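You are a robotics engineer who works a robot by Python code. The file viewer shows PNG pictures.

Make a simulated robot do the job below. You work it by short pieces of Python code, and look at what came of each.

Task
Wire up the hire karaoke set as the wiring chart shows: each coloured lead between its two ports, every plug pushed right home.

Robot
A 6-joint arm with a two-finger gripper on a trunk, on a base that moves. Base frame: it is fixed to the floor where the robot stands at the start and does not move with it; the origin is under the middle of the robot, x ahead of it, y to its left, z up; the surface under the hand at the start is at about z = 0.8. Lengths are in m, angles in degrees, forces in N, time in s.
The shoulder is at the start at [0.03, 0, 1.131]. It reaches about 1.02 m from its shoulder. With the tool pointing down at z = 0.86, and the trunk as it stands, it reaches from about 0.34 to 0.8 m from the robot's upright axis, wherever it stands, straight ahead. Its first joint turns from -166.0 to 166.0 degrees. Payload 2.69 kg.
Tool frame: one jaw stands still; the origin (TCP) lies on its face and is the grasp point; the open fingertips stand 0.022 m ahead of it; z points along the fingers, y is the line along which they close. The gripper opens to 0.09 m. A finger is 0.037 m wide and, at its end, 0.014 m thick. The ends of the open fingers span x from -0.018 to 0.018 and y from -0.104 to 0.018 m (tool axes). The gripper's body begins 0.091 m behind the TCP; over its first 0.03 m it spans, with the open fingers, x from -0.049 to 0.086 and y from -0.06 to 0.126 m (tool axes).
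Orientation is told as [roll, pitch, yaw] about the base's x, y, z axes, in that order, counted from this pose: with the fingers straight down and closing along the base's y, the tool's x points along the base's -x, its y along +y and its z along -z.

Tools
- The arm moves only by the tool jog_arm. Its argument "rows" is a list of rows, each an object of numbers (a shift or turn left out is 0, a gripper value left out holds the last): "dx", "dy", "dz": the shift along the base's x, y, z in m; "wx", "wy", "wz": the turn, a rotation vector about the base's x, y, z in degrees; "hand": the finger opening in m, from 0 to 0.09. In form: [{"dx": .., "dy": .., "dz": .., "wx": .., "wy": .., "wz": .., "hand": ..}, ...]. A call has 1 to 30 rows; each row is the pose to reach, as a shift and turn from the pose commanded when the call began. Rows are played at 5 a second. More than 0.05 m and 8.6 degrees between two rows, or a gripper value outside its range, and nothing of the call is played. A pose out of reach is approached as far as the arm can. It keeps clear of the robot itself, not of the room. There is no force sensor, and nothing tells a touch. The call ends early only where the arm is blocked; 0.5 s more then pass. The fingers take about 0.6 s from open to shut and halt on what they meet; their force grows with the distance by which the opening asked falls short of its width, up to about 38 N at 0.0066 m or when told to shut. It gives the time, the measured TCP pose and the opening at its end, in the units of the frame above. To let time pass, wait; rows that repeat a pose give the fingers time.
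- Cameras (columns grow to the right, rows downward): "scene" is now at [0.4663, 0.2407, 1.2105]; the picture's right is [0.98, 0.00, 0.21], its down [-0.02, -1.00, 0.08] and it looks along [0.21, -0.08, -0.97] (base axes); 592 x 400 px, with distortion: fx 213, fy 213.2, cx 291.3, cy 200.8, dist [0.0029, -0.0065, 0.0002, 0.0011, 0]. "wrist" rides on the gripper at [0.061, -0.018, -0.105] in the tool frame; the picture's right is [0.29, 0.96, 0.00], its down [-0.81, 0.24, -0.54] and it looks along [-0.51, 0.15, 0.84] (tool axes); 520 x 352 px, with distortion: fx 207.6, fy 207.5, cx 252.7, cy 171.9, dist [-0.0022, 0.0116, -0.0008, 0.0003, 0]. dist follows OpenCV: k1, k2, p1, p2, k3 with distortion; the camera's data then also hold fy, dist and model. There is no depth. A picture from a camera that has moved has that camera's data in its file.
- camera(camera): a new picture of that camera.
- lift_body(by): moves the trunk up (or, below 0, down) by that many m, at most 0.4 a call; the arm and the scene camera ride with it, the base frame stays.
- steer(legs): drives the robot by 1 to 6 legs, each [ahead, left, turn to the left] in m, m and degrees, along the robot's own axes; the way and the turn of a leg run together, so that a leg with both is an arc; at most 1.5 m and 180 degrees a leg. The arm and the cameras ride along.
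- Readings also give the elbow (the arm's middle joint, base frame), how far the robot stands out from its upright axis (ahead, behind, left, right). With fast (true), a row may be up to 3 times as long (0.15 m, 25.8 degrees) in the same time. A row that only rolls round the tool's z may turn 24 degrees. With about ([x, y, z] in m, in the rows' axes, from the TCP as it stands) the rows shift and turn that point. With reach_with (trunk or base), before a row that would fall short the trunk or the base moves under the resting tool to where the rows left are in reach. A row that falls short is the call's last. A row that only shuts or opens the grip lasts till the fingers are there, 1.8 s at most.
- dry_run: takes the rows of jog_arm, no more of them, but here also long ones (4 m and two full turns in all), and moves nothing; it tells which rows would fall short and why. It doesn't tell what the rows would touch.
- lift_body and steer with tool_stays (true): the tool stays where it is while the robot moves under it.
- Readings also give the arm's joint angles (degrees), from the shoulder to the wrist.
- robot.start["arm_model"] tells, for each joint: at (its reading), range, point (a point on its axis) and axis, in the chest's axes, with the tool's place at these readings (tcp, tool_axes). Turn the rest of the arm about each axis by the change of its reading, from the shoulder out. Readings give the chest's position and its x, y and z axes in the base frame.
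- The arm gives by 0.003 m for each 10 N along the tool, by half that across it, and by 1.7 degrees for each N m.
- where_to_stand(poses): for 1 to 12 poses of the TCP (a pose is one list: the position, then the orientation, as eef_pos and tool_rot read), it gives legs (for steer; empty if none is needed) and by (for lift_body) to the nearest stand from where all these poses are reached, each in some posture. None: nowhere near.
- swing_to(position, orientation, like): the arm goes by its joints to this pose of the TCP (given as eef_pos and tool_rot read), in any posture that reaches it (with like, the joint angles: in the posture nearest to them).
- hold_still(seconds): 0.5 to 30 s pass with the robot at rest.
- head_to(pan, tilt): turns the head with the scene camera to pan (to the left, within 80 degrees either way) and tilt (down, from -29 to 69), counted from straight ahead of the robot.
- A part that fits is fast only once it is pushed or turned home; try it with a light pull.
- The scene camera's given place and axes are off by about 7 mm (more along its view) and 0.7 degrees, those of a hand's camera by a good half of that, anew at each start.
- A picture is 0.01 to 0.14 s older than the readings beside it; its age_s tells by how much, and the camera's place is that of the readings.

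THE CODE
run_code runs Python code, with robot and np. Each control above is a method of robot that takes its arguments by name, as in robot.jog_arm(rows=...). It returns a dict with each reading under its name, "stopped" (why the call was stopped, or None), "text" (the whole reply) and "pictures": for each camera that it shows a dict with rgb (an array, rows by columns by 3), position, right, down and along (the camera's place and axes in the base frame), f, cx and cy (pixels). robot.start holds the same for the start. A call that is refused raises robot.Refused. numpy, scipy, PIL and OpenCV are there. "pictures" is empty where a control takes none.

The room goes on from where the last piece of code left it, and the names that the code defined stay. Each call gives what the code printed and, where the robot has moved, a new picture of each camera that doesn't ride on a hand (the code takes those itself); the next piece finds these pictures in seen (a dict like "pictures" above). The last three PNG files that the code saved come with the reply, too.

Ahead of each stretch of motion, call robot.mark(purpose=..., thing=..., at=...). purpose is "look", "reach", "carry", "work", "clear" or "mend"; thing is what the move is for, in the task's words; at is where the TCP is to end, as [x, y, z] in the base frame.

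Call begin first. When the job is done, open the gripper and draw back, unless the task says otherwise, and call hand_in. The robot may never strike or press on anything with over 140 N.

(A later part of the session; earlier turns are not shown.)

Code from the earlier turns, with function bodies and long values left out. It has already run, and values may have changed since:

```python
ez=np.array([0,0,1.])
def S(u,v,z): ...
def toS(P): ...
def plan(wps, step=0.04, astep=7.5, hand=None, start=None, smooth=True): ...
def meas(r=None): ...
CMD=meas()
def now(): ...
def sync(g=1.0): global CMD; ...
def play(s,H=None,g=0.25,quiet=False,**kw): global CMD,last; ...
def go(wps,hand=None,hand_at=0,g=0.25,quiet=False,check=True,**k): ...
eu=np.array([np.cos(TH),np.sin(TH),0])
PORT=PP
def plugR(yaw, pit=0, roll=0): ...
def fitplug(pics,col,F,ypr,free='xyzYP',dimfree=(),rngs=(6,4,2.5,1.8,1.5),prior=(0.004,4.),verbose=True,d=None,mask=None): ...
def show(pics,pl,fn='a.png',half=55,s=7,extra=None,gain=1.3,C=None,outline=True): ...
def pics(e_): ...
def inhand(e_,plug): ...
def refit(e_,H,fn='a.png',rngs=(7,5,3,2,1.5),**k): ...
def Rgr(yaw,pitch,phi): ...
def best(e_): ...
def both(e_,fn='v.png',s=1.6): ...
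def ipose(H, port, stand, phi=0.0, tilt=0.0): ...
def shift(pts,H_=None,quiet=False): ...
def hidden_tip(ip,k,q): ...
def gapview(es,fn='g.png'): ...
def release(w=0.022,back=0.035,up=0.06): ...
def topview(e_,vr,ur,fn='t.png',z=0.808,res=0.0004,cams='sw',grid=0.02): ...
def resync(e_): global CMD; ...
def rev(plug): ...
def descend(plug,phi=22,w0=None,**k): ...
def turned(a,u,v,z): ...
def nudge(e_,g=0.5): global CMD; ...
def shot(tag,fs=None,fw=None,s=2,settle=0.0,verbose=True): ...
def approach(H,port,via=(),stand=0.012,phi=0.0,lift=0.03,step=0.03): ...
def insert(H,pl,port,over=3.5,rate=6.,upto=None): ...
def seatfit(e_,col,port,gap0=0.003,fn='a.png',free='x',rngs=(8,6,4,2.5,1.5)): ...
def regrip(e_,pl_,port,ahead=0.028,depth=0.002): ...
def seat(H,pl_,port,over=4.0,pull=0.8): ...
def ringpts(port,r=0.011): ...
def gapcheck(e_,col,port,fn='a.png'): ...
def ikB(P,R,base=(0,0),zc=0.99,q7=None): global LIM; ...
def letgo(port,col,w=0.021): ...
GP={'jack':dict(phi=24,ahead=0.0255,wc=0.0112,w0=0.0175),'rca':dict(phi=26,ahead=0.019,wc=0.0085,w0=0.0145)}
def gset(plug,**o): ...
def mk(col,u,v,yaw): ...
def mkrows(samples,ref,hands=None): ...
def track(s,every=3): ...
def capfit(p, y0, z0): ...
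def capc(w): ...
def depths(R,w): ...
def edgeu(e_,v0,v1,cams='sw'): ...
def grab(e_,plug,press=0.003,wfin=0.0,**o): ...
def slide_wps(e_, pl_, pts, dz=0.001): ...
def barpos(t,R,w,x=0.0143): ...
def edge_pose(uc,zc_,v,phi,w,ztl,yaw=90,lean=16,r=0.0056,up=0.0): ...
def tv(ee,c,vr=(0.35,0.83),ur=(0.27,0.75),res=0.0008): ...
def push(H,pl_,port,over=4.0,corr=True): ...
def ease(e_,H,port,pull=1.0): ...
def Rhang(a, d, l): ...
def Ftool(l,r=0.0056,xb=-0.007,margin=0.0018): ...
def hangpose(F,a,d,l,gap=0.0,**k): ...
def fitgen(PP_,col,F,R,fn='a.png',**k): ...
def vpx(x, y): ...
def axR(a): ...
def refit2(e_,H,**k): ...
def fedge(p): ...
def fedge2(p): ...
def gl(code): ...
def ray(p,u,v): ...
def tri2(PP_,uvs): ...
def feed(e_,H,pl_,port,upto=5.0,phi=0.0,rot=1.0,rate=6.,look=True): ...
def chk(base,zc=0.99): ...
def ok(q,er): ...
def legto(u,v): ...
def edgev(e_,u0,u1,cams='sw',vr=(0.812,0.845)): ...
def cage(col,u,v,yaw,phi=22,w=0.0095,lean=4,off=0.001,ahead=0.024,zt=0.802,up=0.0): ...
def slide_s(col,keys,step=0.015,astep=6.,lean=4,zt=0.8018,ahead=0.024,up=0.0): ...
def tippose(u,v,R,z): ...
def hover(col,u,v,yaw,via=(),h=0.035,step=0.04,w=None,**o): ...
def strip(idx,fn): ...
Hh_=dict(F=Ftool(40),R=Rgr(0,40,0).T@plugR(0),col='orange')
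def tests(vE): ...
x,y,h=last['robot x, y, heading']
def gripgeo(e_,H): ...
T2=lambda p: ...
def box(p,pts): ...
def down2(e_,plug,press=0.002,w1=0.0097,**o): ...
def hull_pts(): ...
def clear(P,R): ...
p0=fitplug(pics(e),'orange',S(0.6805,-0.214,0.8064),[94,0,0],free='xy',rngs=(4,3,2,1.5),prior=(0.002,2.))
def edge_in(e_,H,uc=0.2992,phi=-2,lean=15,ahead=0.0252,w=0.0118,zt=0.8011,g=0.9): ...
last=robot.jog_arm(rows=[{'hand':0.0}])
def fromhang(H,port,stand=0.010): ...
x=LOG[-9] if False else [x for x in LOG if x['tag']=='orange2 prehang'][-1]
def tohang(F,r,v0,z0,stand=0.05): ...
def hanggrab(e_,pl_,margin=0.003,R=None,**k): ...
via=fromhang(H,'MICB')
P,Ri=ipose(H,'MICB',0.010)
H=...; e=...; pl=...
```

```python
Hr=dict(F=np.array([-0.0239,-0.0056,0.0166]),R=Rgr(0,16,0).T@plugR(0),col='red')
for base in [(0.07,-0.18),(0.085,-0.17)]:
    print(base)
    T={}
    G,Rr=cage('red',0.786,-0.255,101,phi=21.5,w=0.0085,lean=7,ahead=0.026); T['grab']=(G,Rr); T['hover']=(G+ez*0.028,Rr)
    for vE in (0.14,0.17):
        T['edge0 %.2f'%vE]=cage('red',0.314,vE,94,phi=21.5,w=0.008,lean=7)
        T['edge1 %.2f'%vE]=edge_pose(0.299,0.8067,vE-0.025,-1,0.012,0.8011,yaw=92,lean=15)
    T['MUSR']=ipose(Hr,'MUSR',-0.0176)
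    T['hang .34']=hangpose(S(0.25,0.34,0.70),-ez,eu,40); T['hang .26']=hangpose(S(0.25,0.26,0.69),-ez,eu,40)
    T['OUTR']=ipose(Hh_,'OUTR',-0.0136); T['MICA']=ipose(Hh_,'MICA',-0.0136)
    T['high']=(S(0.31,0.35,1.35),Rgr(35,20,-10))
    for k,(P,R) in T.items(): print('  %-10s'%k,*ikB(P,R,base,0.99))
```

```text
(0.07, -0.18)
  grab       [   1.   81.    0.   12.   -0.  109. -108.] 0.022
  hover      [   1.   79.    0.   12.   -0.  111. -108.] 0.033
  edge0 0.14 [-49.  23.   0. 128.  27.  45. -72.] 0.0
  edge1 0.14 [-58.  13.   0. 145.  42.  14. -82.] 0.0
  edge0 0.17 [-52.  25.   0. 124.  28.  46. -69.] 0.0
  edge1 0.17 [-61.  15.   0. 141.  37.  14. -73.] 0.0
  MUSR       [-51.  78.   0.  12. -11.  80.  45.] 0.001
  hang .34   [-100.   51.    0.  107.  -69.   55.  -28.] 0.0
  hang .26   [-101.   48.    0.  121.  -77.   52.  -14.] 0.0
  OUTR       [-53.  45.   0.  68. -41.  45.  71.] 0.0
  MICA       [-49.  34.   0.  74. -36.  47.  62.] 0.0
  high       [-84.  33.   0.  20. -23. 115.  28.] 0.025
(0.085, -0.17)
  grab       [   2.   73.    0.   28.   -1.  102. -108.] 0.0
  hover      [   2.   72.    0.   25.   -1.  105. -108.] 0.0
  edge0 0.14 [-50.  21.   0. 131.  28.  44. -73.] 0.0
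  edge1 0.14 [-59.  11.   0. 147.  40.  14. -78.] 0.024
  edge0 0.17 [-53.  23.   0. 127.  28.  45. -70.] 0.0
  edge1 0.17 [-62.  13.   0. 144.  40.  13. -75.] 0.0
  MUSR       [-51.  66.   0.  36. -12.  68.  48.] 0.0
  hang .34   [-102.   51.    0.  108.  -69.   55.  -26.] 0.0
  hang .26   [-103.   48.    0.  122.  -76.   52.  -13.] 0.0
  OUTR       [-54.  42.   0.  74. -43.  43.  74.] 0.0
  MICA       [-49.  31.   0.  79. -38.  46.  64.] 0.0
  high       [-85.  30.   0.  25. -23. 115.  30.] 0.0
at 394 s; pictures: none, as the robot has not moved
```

```python
GP['rca']=dict(phi=21.5,ahead=0.026,wc=0.0085,w0=0.0145,lean=7)
Gr,Rr=cage('red',0.786,-0.255,101,phi=21.5,w=0.0085,lean=7,ahead=0.026)
letgo('MICB','black',0.021); t,R=now()
wps=[(t+S(-0.03,0,0.045),R),(S(0.58,0.06,1.14),Rgr(20,20,3)),(S(0.56,-0.14,1.08),Rgr(65,12,12)),(S(0.63,-0.27,0.97),Rgr(95,8,20)),(Gr+S(-0.087,-0.02,0.075),Rr)]
s=plan(wps); track(s,4); print(min(clear(P,R_)[1] for P,R_ in s))
robot.mark(purpose='reach',thing='red lead, plug',at=Gr.tolist())
go(wps,hand=0.0145,hand_at=0.4)
last=robot.steer(legs=legto(0.083,-0.175)); sync(1.0); x,y,h=last['robot x, y, heading']; print('base',toS([x,y,0]),h,last['stopped'],toS(meas()[0]))
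e=shot('red look',settle=0.2); both(e)
p0=fitplug(pics(e),'red',mk('red',0.786,-0.255,101)['F'],[101,0,0],free='xyzY',rngs=(10,7,5,3,2,1.5),prior=(0.006,5.)); show(pics(e),p0)
```

```text
0 [0.685 0.158 1.085] [-41.  35.   0.  62. -20.  58.  41.] 0.0
4 [0.589 0.066 1.135] [-33.  17.   0.  81.   0.  61.   7.] 0.0
8 [ 0.568 -0.057  1.105] [-16.  16.   0.  86.  16.  72. -41.] 0.0
12 [ 0.58  -0.177  1.049] [ -4.  27.   0.  78.  13.  86. -78.] 0.0
16 [ 0.647 -0.277  0.953] [   1.   50.    0.   54.    3.   98. -103.] 0.0
19 [ 0.703 -0.301  0.897] [   1.   70.    0.   23.   -0.  110. -108.] 0.0
0.08
Traceback (most recent call last):
  File "code207", line 8, in <module>
    go(wps,hand=0.0145,hand_at=0.4)
    ~~^^^^^^^^^^^^^^^^^^^^^^^^^^^^^
  File "code21", line 25, in go
    if 'would fall short' in tx: raise RuntimeError(tx)
                                 ^^^^^^^^^^^^^^^^^^^^^^
RuntimeError: would fall short: row 20 (row 20: the arm would meet the robot's body; short by 0.005 m and 0.0 degrees; the last pose is in reach with the trunk moved by 0.05 m; with reach_with the robot looks for a place from which the rows are in reach)
at 395 s; pictures: scene
```

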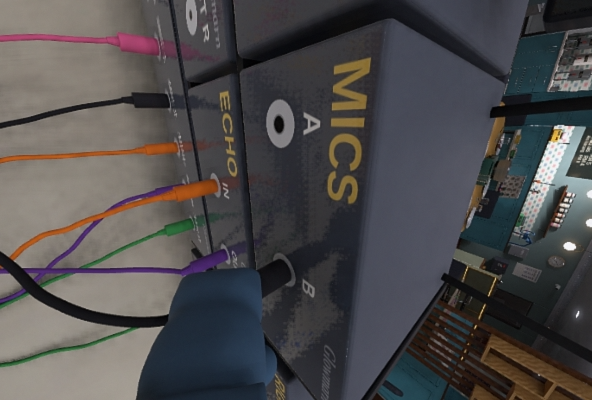

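```python
t,R=now(); Rr2=Rgr(101,7,19)
wps=[(t+S(-0.03,0,0.045),R),(S(0.58,0.06,1.14),Rgr(20,20,3)),(S(0.56,-0.14,1.08),Rgr(65,12,12)),(S(0.62,-0.265,0.97),Rgr(95,8,17)),(S(0.672,-0.298,0.90),Rr2)]
go(wps,hand=0.0145,hand_at=0.4)
last=robot.steer(legs=legto(0.083,-0.175)); sync(1.0); x,y,h=last['robot x, y, heading']; print('base',toS([x,y,0]),h,last['stopped'],toS(meas()[0]))
e=shot('red look',settle=0.2); both(e)
p0=fitplug(pics(e),'red',mk('red',0.786,-0.255,101)['F'],[101,0,0],free='xyzY',rngs=(10,7,5,3,2,1.5),prior=(0.006,5.)); show(pics(e),p0)
```

```text
t 400.4 uvz [ 0.6733 -0.2962  0.9017] err mm [1.3 1.8 1.7] aerr 0.38 w 0.0146 q [1.5, 54.8, 0.0, 51.0, 0.6, 93.9, -108.7] zc 0.9912
base [ 0.0843 -0.1781  0.    ] -0.3 None [ 0.7567 -0.2767  0.9015]
  reg {'s': [], 'w': []} rms 0.00 d [0. 0. 0.] vs cmd [-0.1  0.7 -0.4]
red F [ 0.7906 -0.2595  0.815 ] ypr [104.3   0.    0. ] tip [ 0.7872 -0.2463  0.815 ] {} n [(0, 0), (93, 23)] med 0.10
at 402 s; pictures: scene, v.png, a.png
```

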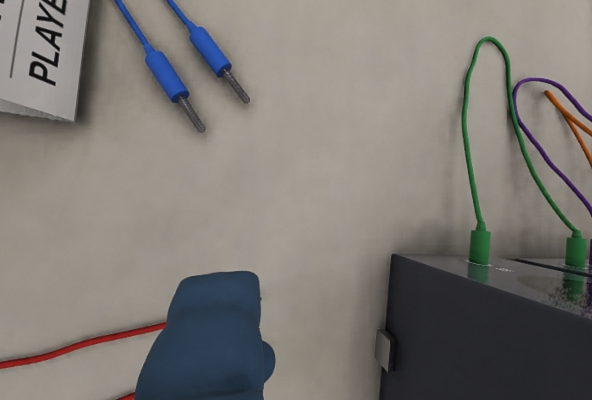

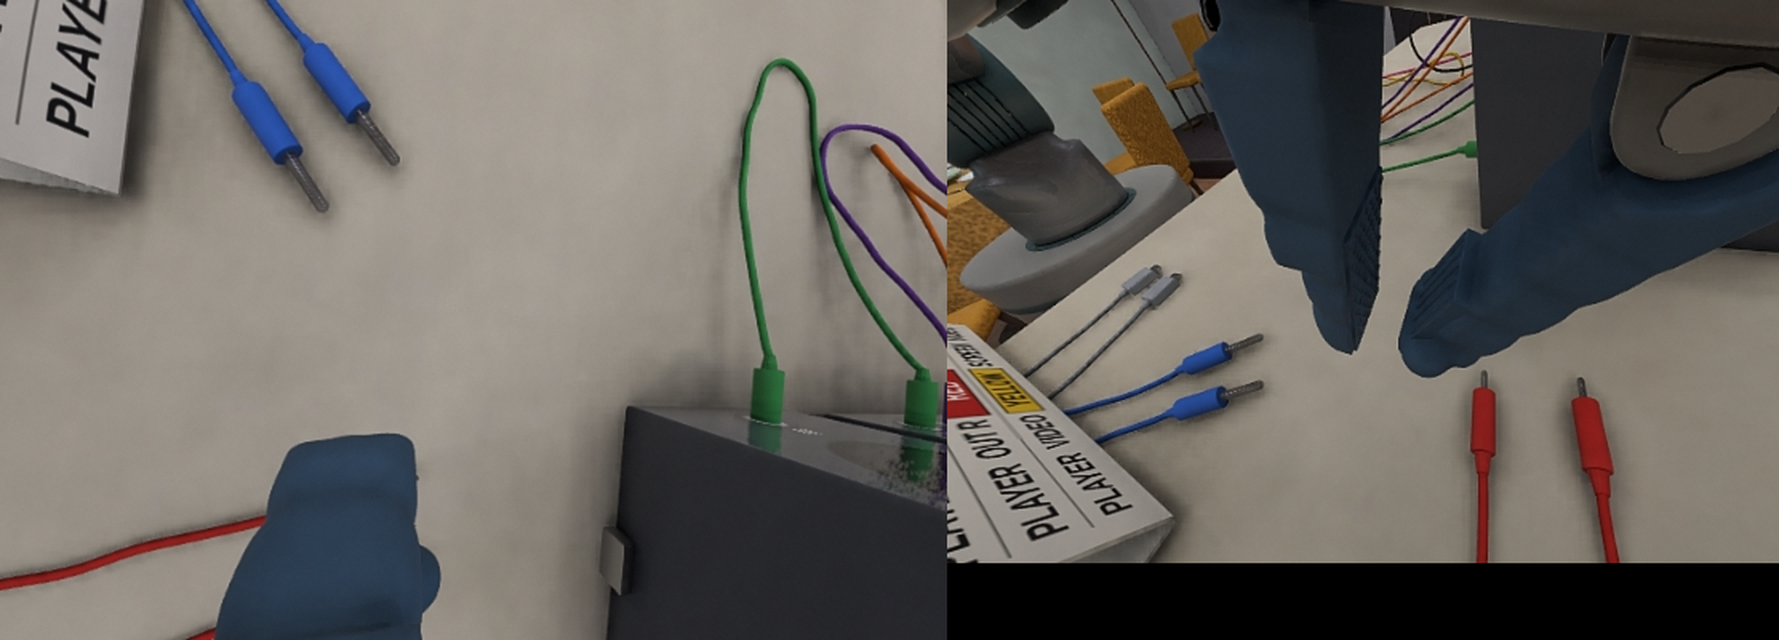

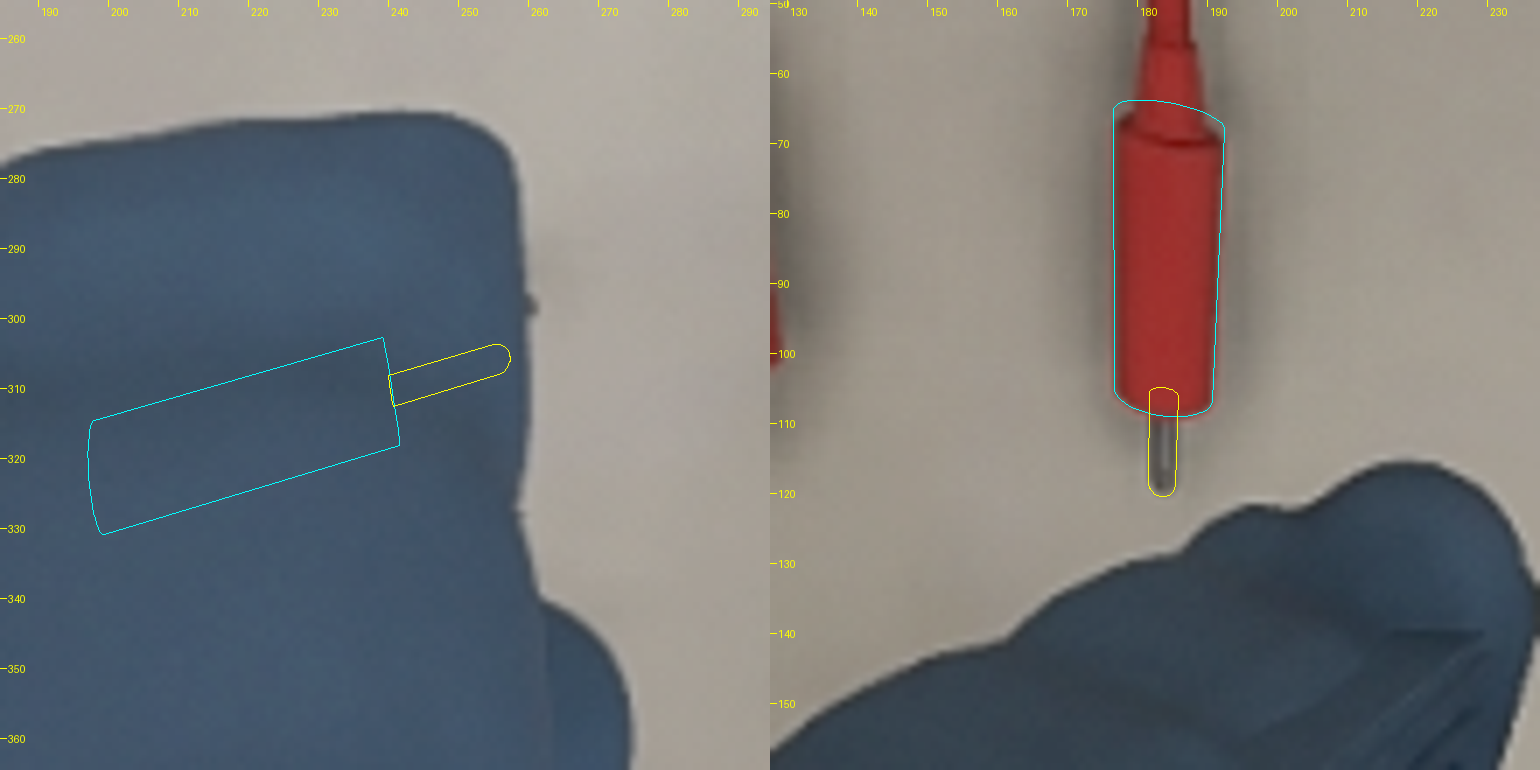

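```python
p0=fitplug(pics(e),'red',S(0.788,-0.255,0.8064),[104,0,0],free='xyY',rngs=(10,7,5,3,2,1.5),prior=(0.006,5.)); show(pics(e),p0)
GP['rca']['phi']=20
G,G2,Rr,ax,g=gset(p0,zt=0.8008)
s=plan([(G+ax*0.022,Rr),(G,Rr),(G2-ez*0.001,Rr)],step=0.02); track(s,1); print(robot.dry_run(rows=mkrows(s,CMD))['text'][:300])
```

```text
red F [ 0.7891 -0.2553  0.8064] ypr [104.8   0.    0. ] tip [ 0.7856 -0.2421  0.8064] {} n [(0, 7), (88, 22)] med 0.31
0 [ 0.763 -0.277  0.894] [   1.   57.    0.   48.    0.   95. -109.] 0.0
1 [ 0.774 -0.277  0.88 ] [   1.   61.    0.   43.    0.   97. -109.] 0.0
2 [ 0.784 -0.278  0.867] [   1.   65.    0.   37.   -0.   99. -110.] 0.0
3 [ 0.794 -0.278  0.853] [   1.   69.    0.   30.   -1.  101. -111.] 0.0
4 [ 0.798 -0.279  0.838] [   1.   72.    0.   27.   -1.  102. -111.] 0.0
5 [ 0.796 -0.28   0.826] [   1.   71.    0.   30.   -1.  100. -111.] 0.0
6 [ 0.796 -0.28   0.82 ] [   1.   71.    0.   31.   -1.   99. -111.] 0.0
every row is in reach
at 402 s; pictures: scene, a.png
```

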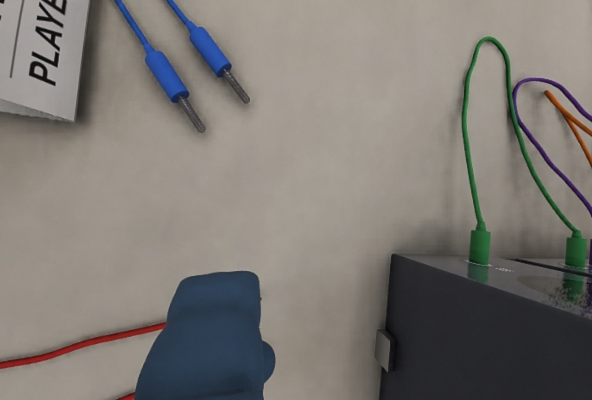

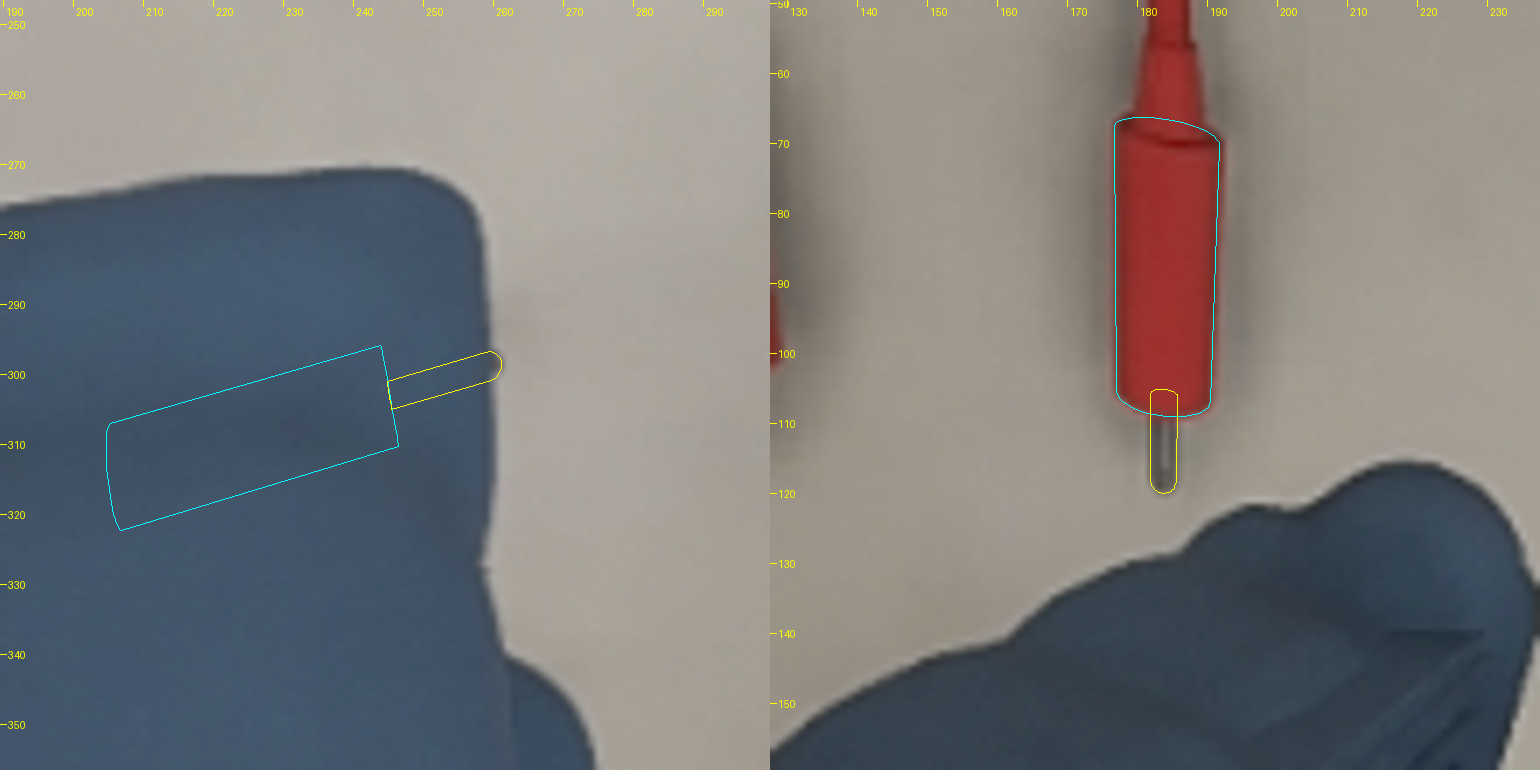

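```python
go([(G+ax*0.02,Rr)],step=0.025,g=0)
e=shot('red hover',settle=0.2)
pl=fitplug(pics(e),'red',p0['F'],p0['ypr'],free='xyzY',rngs=(5,3,2,1.5),prior=(0.003,4.)); show(pics(e),pl,'b.png')
e,H,pl=down2(e,pl,press=0.0005)
last=robot.jog_arm(rows=[{'hand':0.0058}])
e=shot('red pinched'); H,pl=refit(e,H,rngs=(4,3,2,1.5),prior=(0.003,2.)); gripgeo(e,H)
```

```text
t 403.3 uvz [ 0.8031 -0.2769  0.8425] err mm [1.5 1.9 0. ] aerr 0.20 w 0.0146 q [0.6, 72.8, 0.0, 24.0, -0.9, 104.0, -111.3] zc 0.9913
  reg {'s': [], 'w': []} rms 0.00 d [0. 0. 0.] vs cmd [ 1.3  1.5 -0.2]
red F [ 0.7885 -0.2548  0.8067] ypr [104.4   0.    0. ] tip [ 0.7851 -0.2416  0.8067] {} n [(43, 46), (87, 18)] med 0.19
t 405.0 uvz [ 0.792  -0.2795  0.8223] err mm [-3.   0.5  1.2] aerr 0.20 w 0.0107 q [0.9, 69.9, 0.0, 33.1, -0.9, 98.0, -111.1] zc 0.9913
  reg {'s': [], 'w': []} rms 0.00 d [0. 0. 0.] vs cmd [-2.4  0.1  1.1]
red F [ 0.7868 -0.2549  0.8064] ypr [104.1  -0.8   0. ] tip [ 0.7834 -0.2417  0.8062] {} n [(43, 53), (53, 17)] med 0.22
  in tool F [-23.6  -5.9  17.8] lean 7.7 side -0.5
   w 10.7  cap gap 4.1 at x 6.4 s -31.0 angle 30  q [ 7.1 -5.6 13.6]  tips z 0.8017 0.8017
  reg {'s': [], 'w': []} rms 0.00 d [0. 0. 0.] vs cmd [-2.2  0.6  1.1]
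red F [ 0.7877 -0.255   0.8072] ypr [102.2  -1.2   0. ] tip [ 0.7848 -0.2417  0.8069] {} n [(40, 53), (48, 19)] med 0.19
  in tool F [-23.   -6.2  16.8] lean 7.5 side -2.4
   w 7.3  cap gap 2.0 at x 7.4 s -31.0 angle 35  q [ 7.7 -4.9 12.7]  tips z 0.8017 0.8039
at 406 s; pictures: scene, b.png, a.png
```

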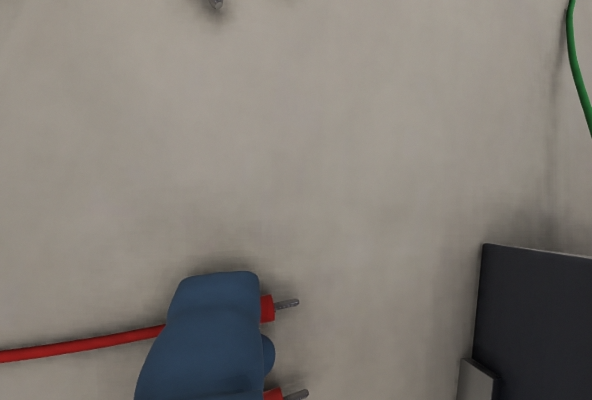

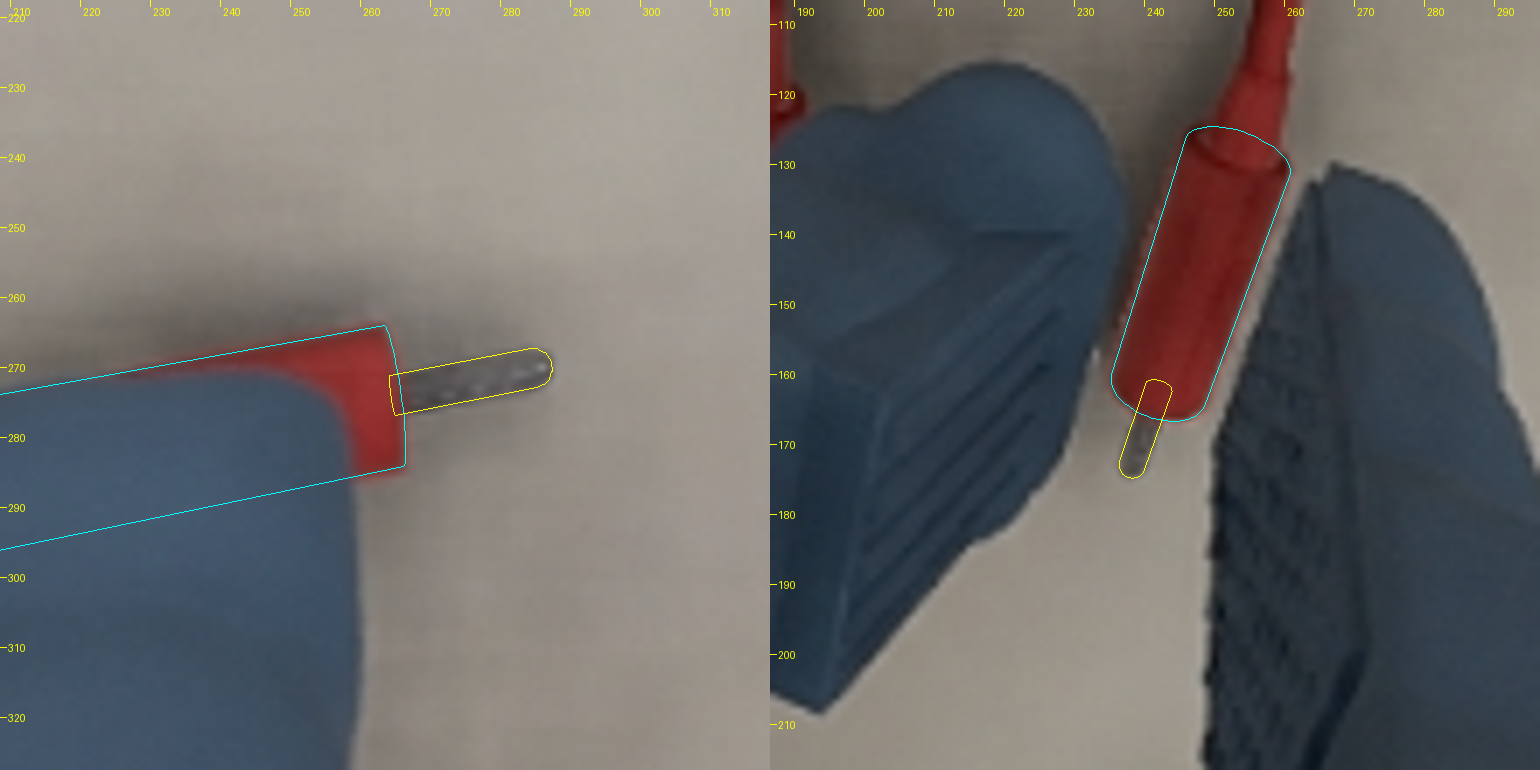

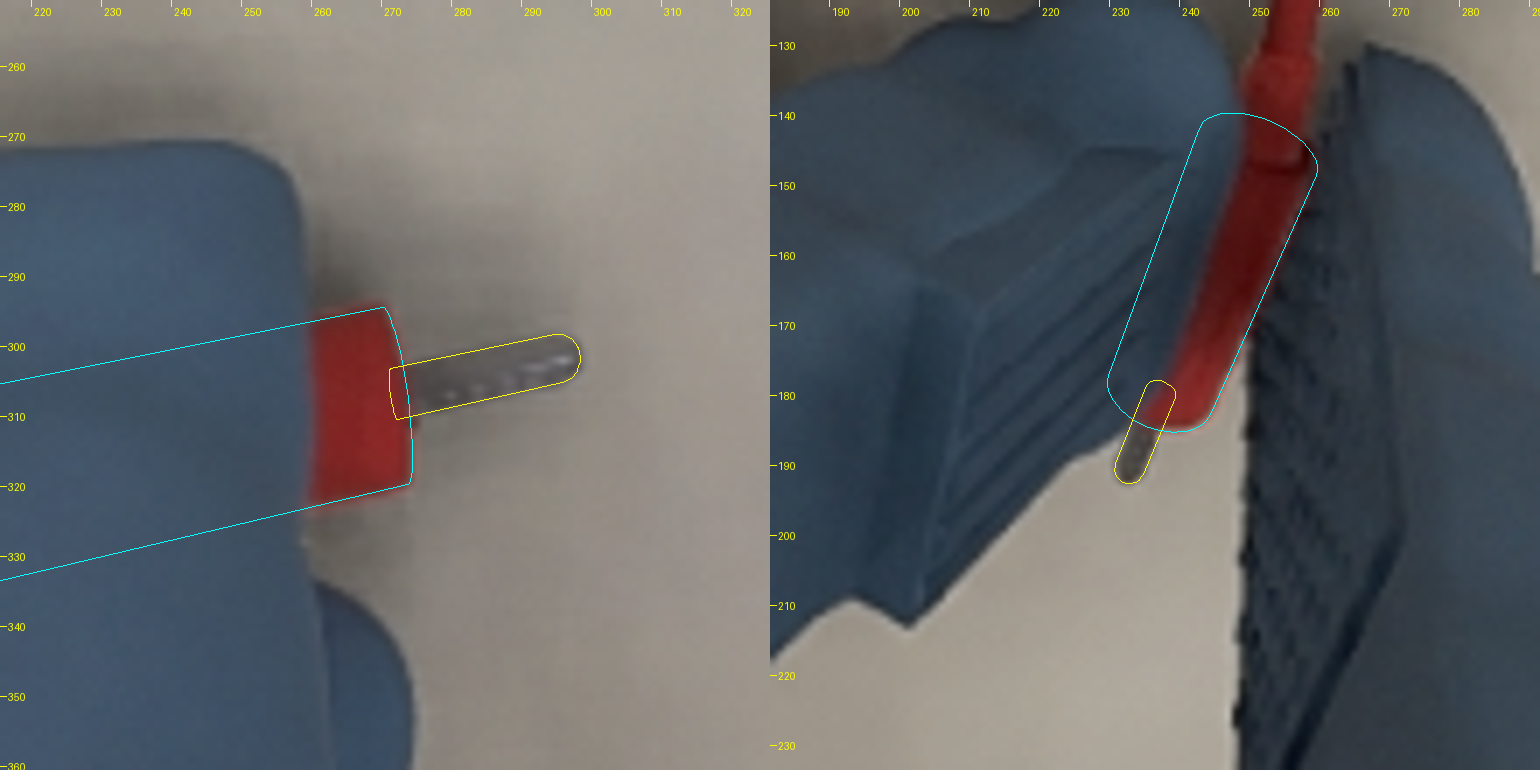

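```python
keys=[(0.789,-0.255,104),(0.72,-0.228,107),(0.64,-0.198,112),(0.575,-0.16,127),(0.50,-0.10,141),(0.41,-0.025,137),(0.35,0.065,118),(0.322,0.135,102),(0.314,0.185,94)]
K=[(u,v,y,20,0.0085,-0.0005) for u,v,y in keys]
sl,_=slide_s('red',K,step=0.018,astep=5,lean=7,zt=0.8008,ahead=0.025)
sl=[(np.r_[P[:2],0.8222],R) for P,R in sl]
print(len(sl),min(clear(P,R)[1] for P,R in sl)); track(sl,6)
robot.mark(purpose='carry',thing='red lead, slid to the table edge for a full grip',at=S(0.294,0.16,0.817).tolist())
assert min(clear(P,R)[1] for P,R in sl)>0.012
play(sl,g=0)
e=shot('red tow'); H,pl=refit(e,H,rngs=(7,5,3,2,1.5),prior=(0.005,3.)); gripgeo(e,H); both(e); _=edgeu(e,0.09,0.25)
```

```text
40 0.024
0 [ 0.788 -0.277  0.822] [   1.   69.    0.   36.   -1.   96. -111.] 0.0
6 [ 0.694 -0.239  0.822] [  -2.   50.    0.   75.   -2.   76. -112.] 0.0
12 [ 0.603 -0.189  0.822] [  -9.   38.    0.   98.   -5.   65. -118.] 0.0
18 [ 0.524 -0.12   0.822] [ -19.   30.    0.  113.   -7.   57. -121.] 0.0
24 [ 0.441 -0.052  0.822] [ -30.   25.    0.  124.   -2.   52. -111.] 0.0
30 [0.372 0.03  0.822] [-41.  22.   0. 128.  10.  49. -94.] 0.0
36 [0.324 0.125 0.822] [-52.  23.   0. 127.  25.  45. -73.] 0.0
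39 [0.316 0.16  0.822] [-56.  24.   0. 125.  28.  44. -67.] 0.0
t 415.7 uvz [0.3145 0.1599 0.8229] err mm [-1.1 -0.2  0.7] aerr 0.43 w 0.0073 q [-55.5, 23.5, 0.0, 125.6, 27.9, 44.1, -67.2] zc 0.9915
  reg {'s': [], 'w': []} rms 0.00 d [0. 0. 0.] vs cmd [-1.5  0.4  0.4]
red F [0.3132 0.1853 0.8076] ypr [92.4 -1.4  0. ] tip [0.3127 0.1989 0.8072] {} n [(40, 53), (48, 19)] med 0.19
  in tool F [-22.9  -6.1  16.7] lean 7.6 side -2.3
   w 7.3  cap gap 2.0 at x 7.4 s -31.0 angle 35  q [ 7.8 -4.9 12.7]  tips z 0.8022 0.8043
edge s 17 u 0.2930 sd 0.0076 v 0.090..0.245
edge w 5 u 0.2970 sd 0.0002 v 0.090..0.215
at 416 s; pictures: scene, a.png, v.png
```

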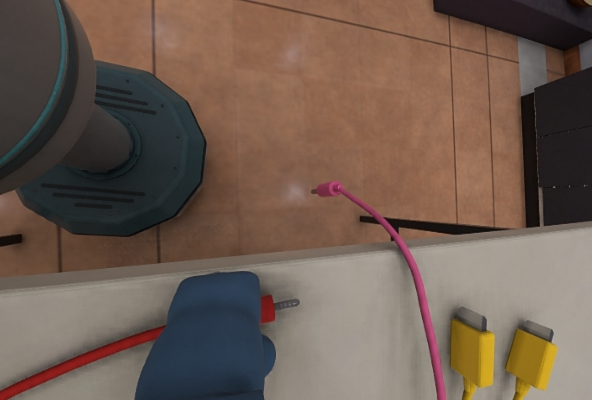

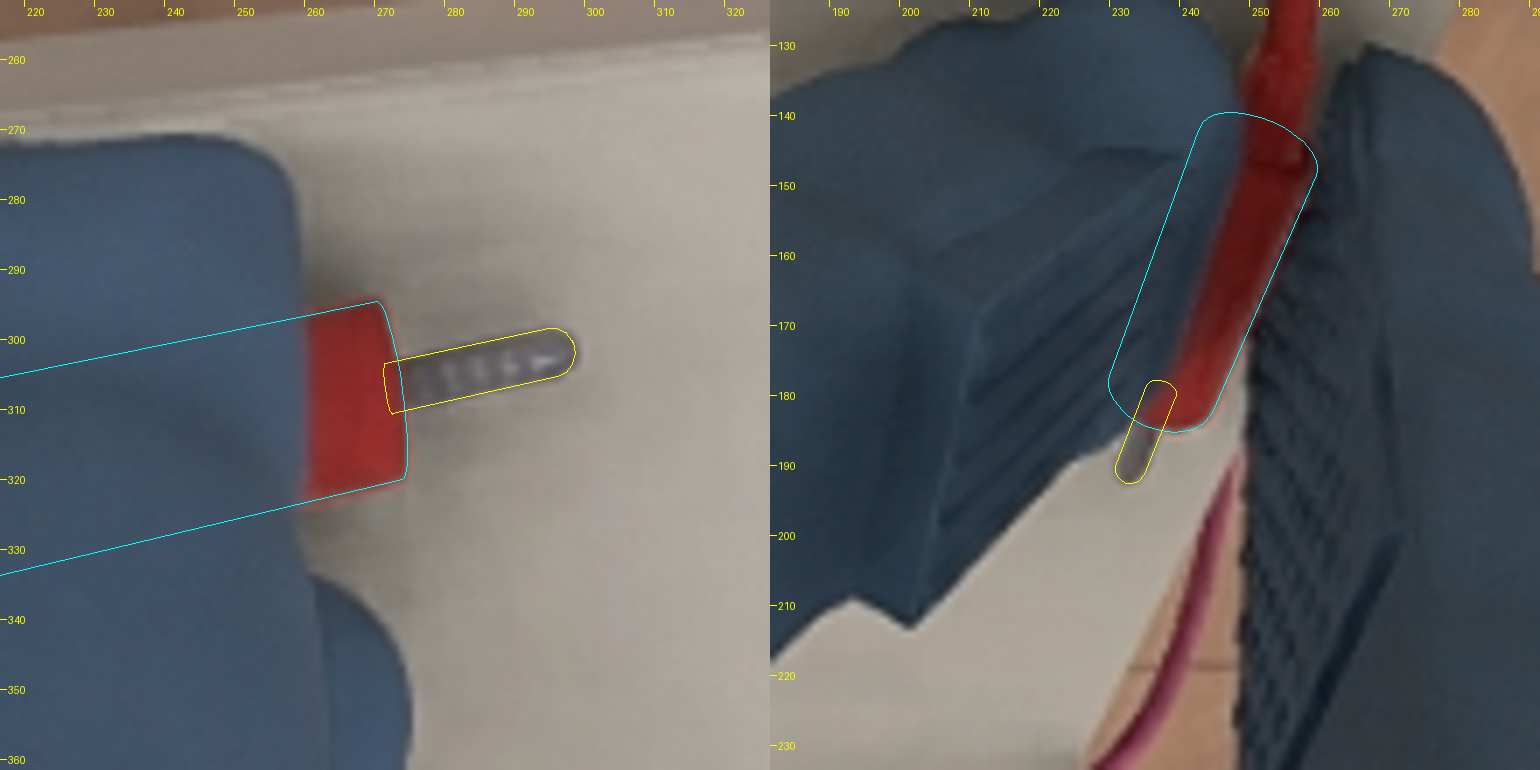

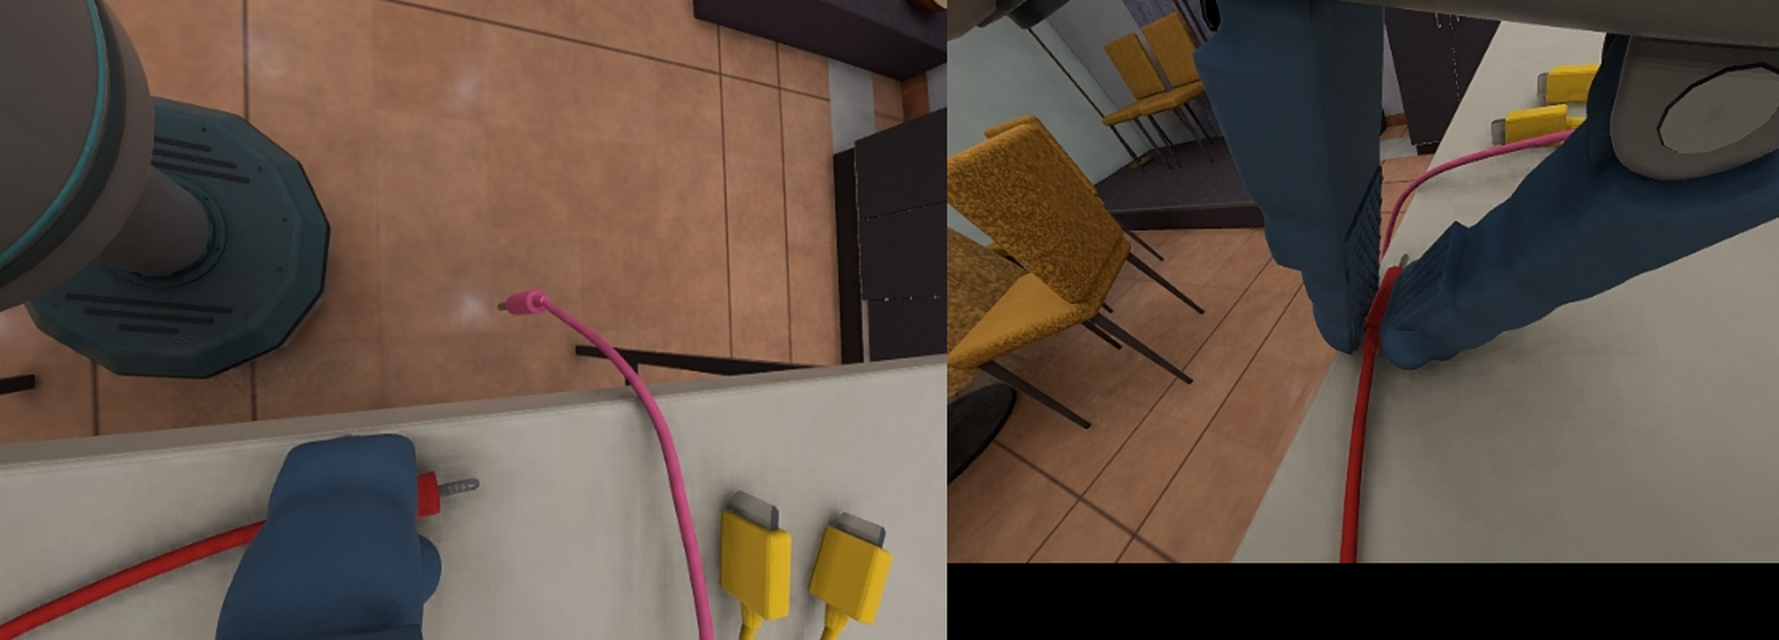

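```python
def edge_in(e_,H,uc=0.2992,phi=-2,lean=15,ahead=0.0252,w=0.0118,zt=0.8011,g=0.9,dv=0.0):
    nudge(e_,g); t,R=now(); F=t+R@H['F']; v0=toS(F)[1]; vF=v0+dv; l0=7
    s=[]
    for f,ph in ((0.3,20),(0.7,20),(1,17.5),(1,12)):
        Rn=Rgr(92.5,l0,ph); Fn=S(toS(F)[0]*(1-f)+uc*f,v0+dv*f,F[2]-0.0002*f); s.append((Fn-Rn@H['F'],Rn))
    Ws=[None]*4
    for ph,l,up in ((7,10,0.003),((7+phi)/2,13,0.0017),(phi,lean,0.0005),(phi,lean,0.0003)):
        s.append(edge_pose(uc,zt+0.0056,vF-ahead,ph,w,zt,yaw=92,lean=l,up=up)); Ws.append(w)
    return s,Ws
s,Ws=edge_in(e,H,phi=1,g=0.7,dv=-0.012,ahead=0.0245); track(s,2)
tx=robot.dry_run(rows=mkrows(s,CMD))['text']; print(tx[:200]); assert 'fall short' not in tx
robot.mark(purpose='reach',thing='red plug, full grip at the table edge',at=s[-1][0].tolist())
play(s,Ws,g=0)
e=shot('red edge open'); both(e)
pl=fitplug(pics(e),'red',S(0.2992,0.1735,0.8067),[91,0,0],free='xyzYP',rngs=(7,5,3,2,1.5),prior=(0.004,4.)); show(pics(e),pl); H=inhand(e,pl); print((H['F']*1e3).round(1)); gripgeo(e,H)
```

```text
0 [0.309 0.157 0.822] [-55.  23.   0. 127.  29.  43. -67.] 0.0
2 [0.299 0.148 0.822] [-57.  21.   0. 130.  29.  39. -66.] 0.0
4 [0.295 0.149 0.821] [-61.  16.   0. 137.  28.  26. -63.] 0.0
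6 [0.294 0.148 0.818] [-62.  14.   0. 142.  40.  15. -74.] 0.0
7 [0.294 0.148 0.818] [-62.  14.   0. 142.  40.  15. -75.] 0.0
every row is in reach
t 417.6 uvz [0.2945 0.1477 0.8161] err mm [ 0.7 -0.7 -1.5] aerr 0.30 w 0.0117 q [-62.5, 14.2, 0.0, 142.1, 38.3, 15.4, -72.9] zc 0.9902
  reg {'s': ['LINK'], 'w': []} rms 0.01 d [-0.1  0.1 -0.3] vs cmd [ 0.2 -0.8 -1.5]
red F [0.2984 0.1745 0.806 ] ypr [92.8 -1.1  0. ] tip [0.2977 0.1881 0.8058] {} n [(45, 51), (90, 12)] med 0.22
[-23.3  -5.5  16.4]
   w 11.7  cap gap 2.7 at x 6.4 s -31.0 angle 11  q [ 6.6 -5.9  8. ]  tips z 0.7921 0.8000
at 418 s; pictures: scene, v.png, a.png
```

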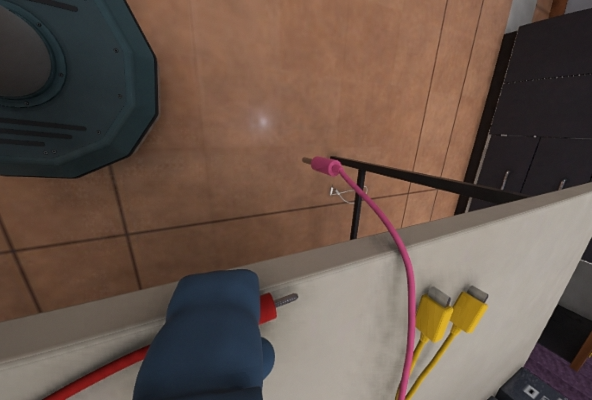

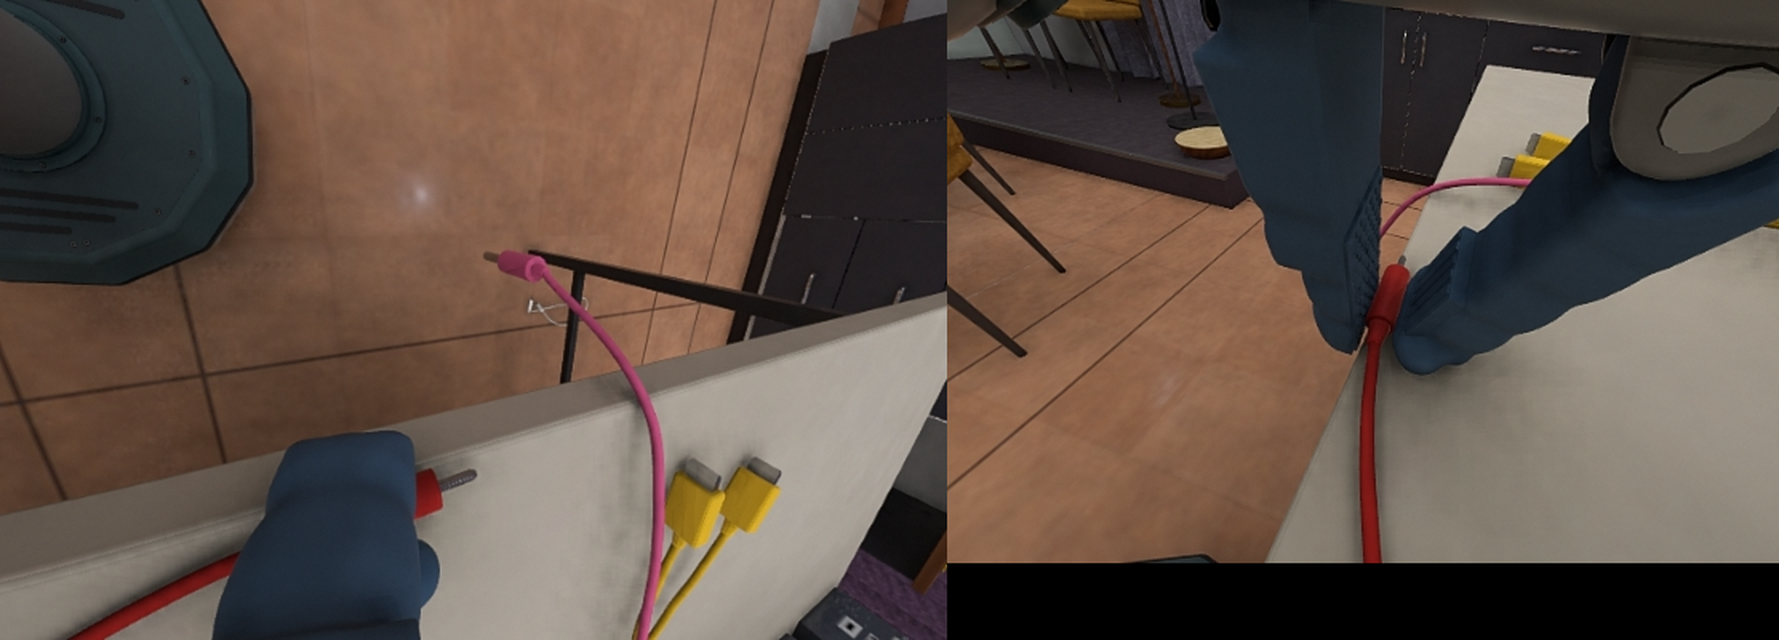

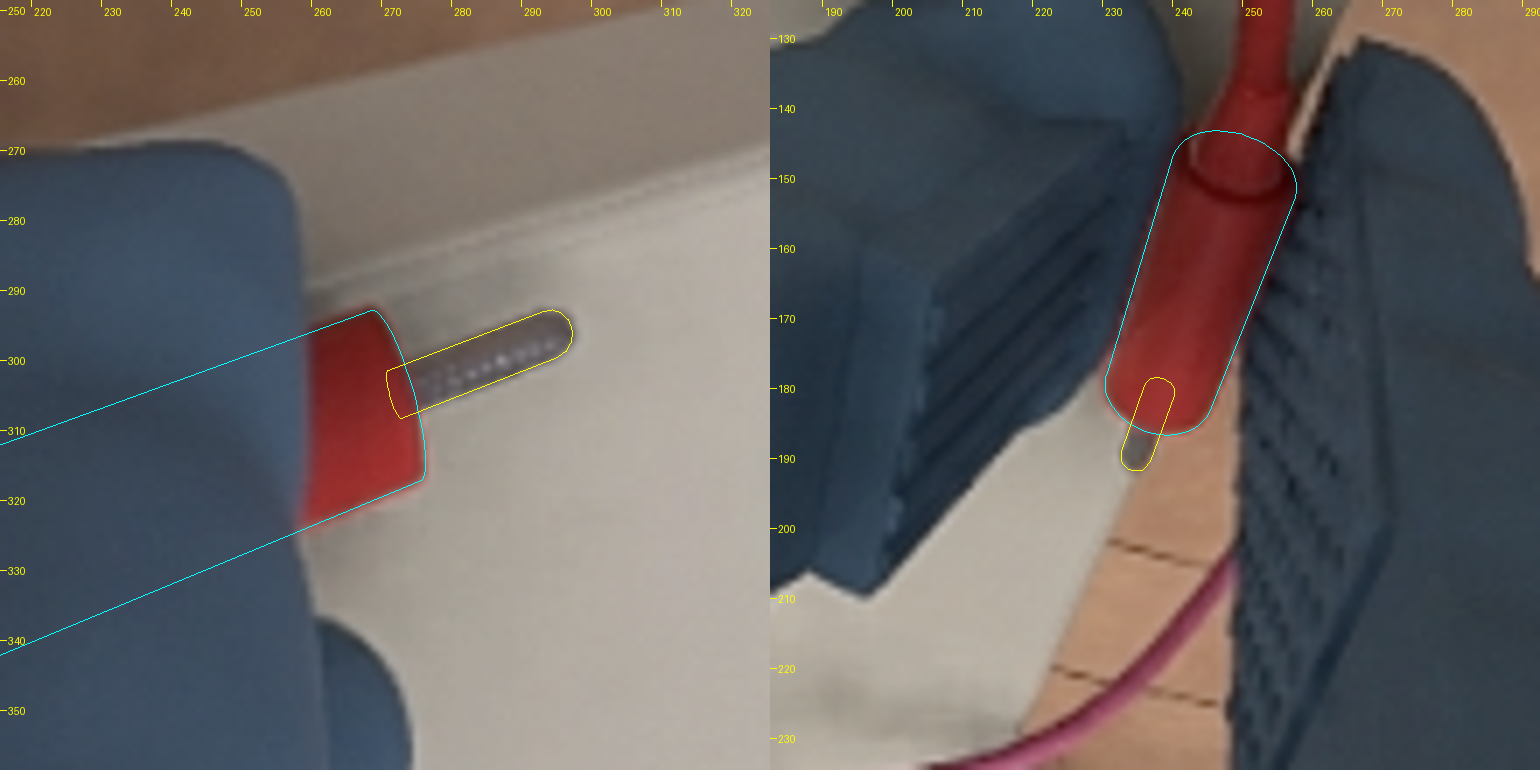

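```python
last=robot.jog_arm(rows=[{'hand':0.0}]); print(last['width'])
e=shot('red edge closed'); H,pl=refit(e,H,rngs=(3,2,1.5),prior=(0.003,3.)); gripgeo(e,H)
assert last['width']>0.009
t,R=now()
wps=[(t+S(0.001,0,0.03),R),(S(0.37,0.10,0.93),Rgr(90,14,3)),(S(0.49,-0.02,1.12),Rgr(70,16,0)),(S(0.575,-0.10,1.26),Rgr(45,22,-8)),(S(0.575,-0.11,1.37),Rgr(32,25,-10))]
robot.mark(purpose='carry',thing='red lead to AMP MUSIC R',at=ipose(H,'MUSR',0.012)[0].tolist())
go(wps,step=0.032)
e=shot('red high',settle=0.3); both(e); H,pl=refit2(e,H,rngs=(4,3,2,1.5))
```

```text
0.01
  reg {'s': ['LINK'], 'w': []} rms 0.01 d [ 0.1 -0.1 -0.3] vs cmd [ 0.2 -1.6 -2. ]
red F [0.2984 0.1736 0.8057] ypr [90.5 -1.1  0. ] tip [0.2983 0.1872 0.8055] {} n [(45, 49), (68, 12)] med 0.25
  in tool F [-23.2  -5.6  16.2] lean 16.0 side -1.6
   w 10.0  cap gap 2.2 at x 6.4 s -31.0 angle 12  q [ 6.6 -4.7  7.7]  tips z 0.7915 0.8000
t 423.7 uvz [ 0.5754 -0.1123  1.3715] err mm [ 0.4 -2.3  1.5] aerr 0.30 w 0.01 q [-15.0, -1.4, 0.0, 67.3, 1.5, 87.1, -25.9] zc 0.9904
  reg {'s': ['MICA'], 'w': ['MUSL', 'MICA']} rms 0.09 d [-0.   0.5  0.5] vs cmd [-0.  -0.7  2.6]
red F [ 0.6021 -0.1019  1.3691] axis [0.838 0.522 0.158]
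  in tool F [-23.3  -5.5  16.2] lean 16.1 side -1.5
at 424 s; pictures: scene, v.png, a.png
```

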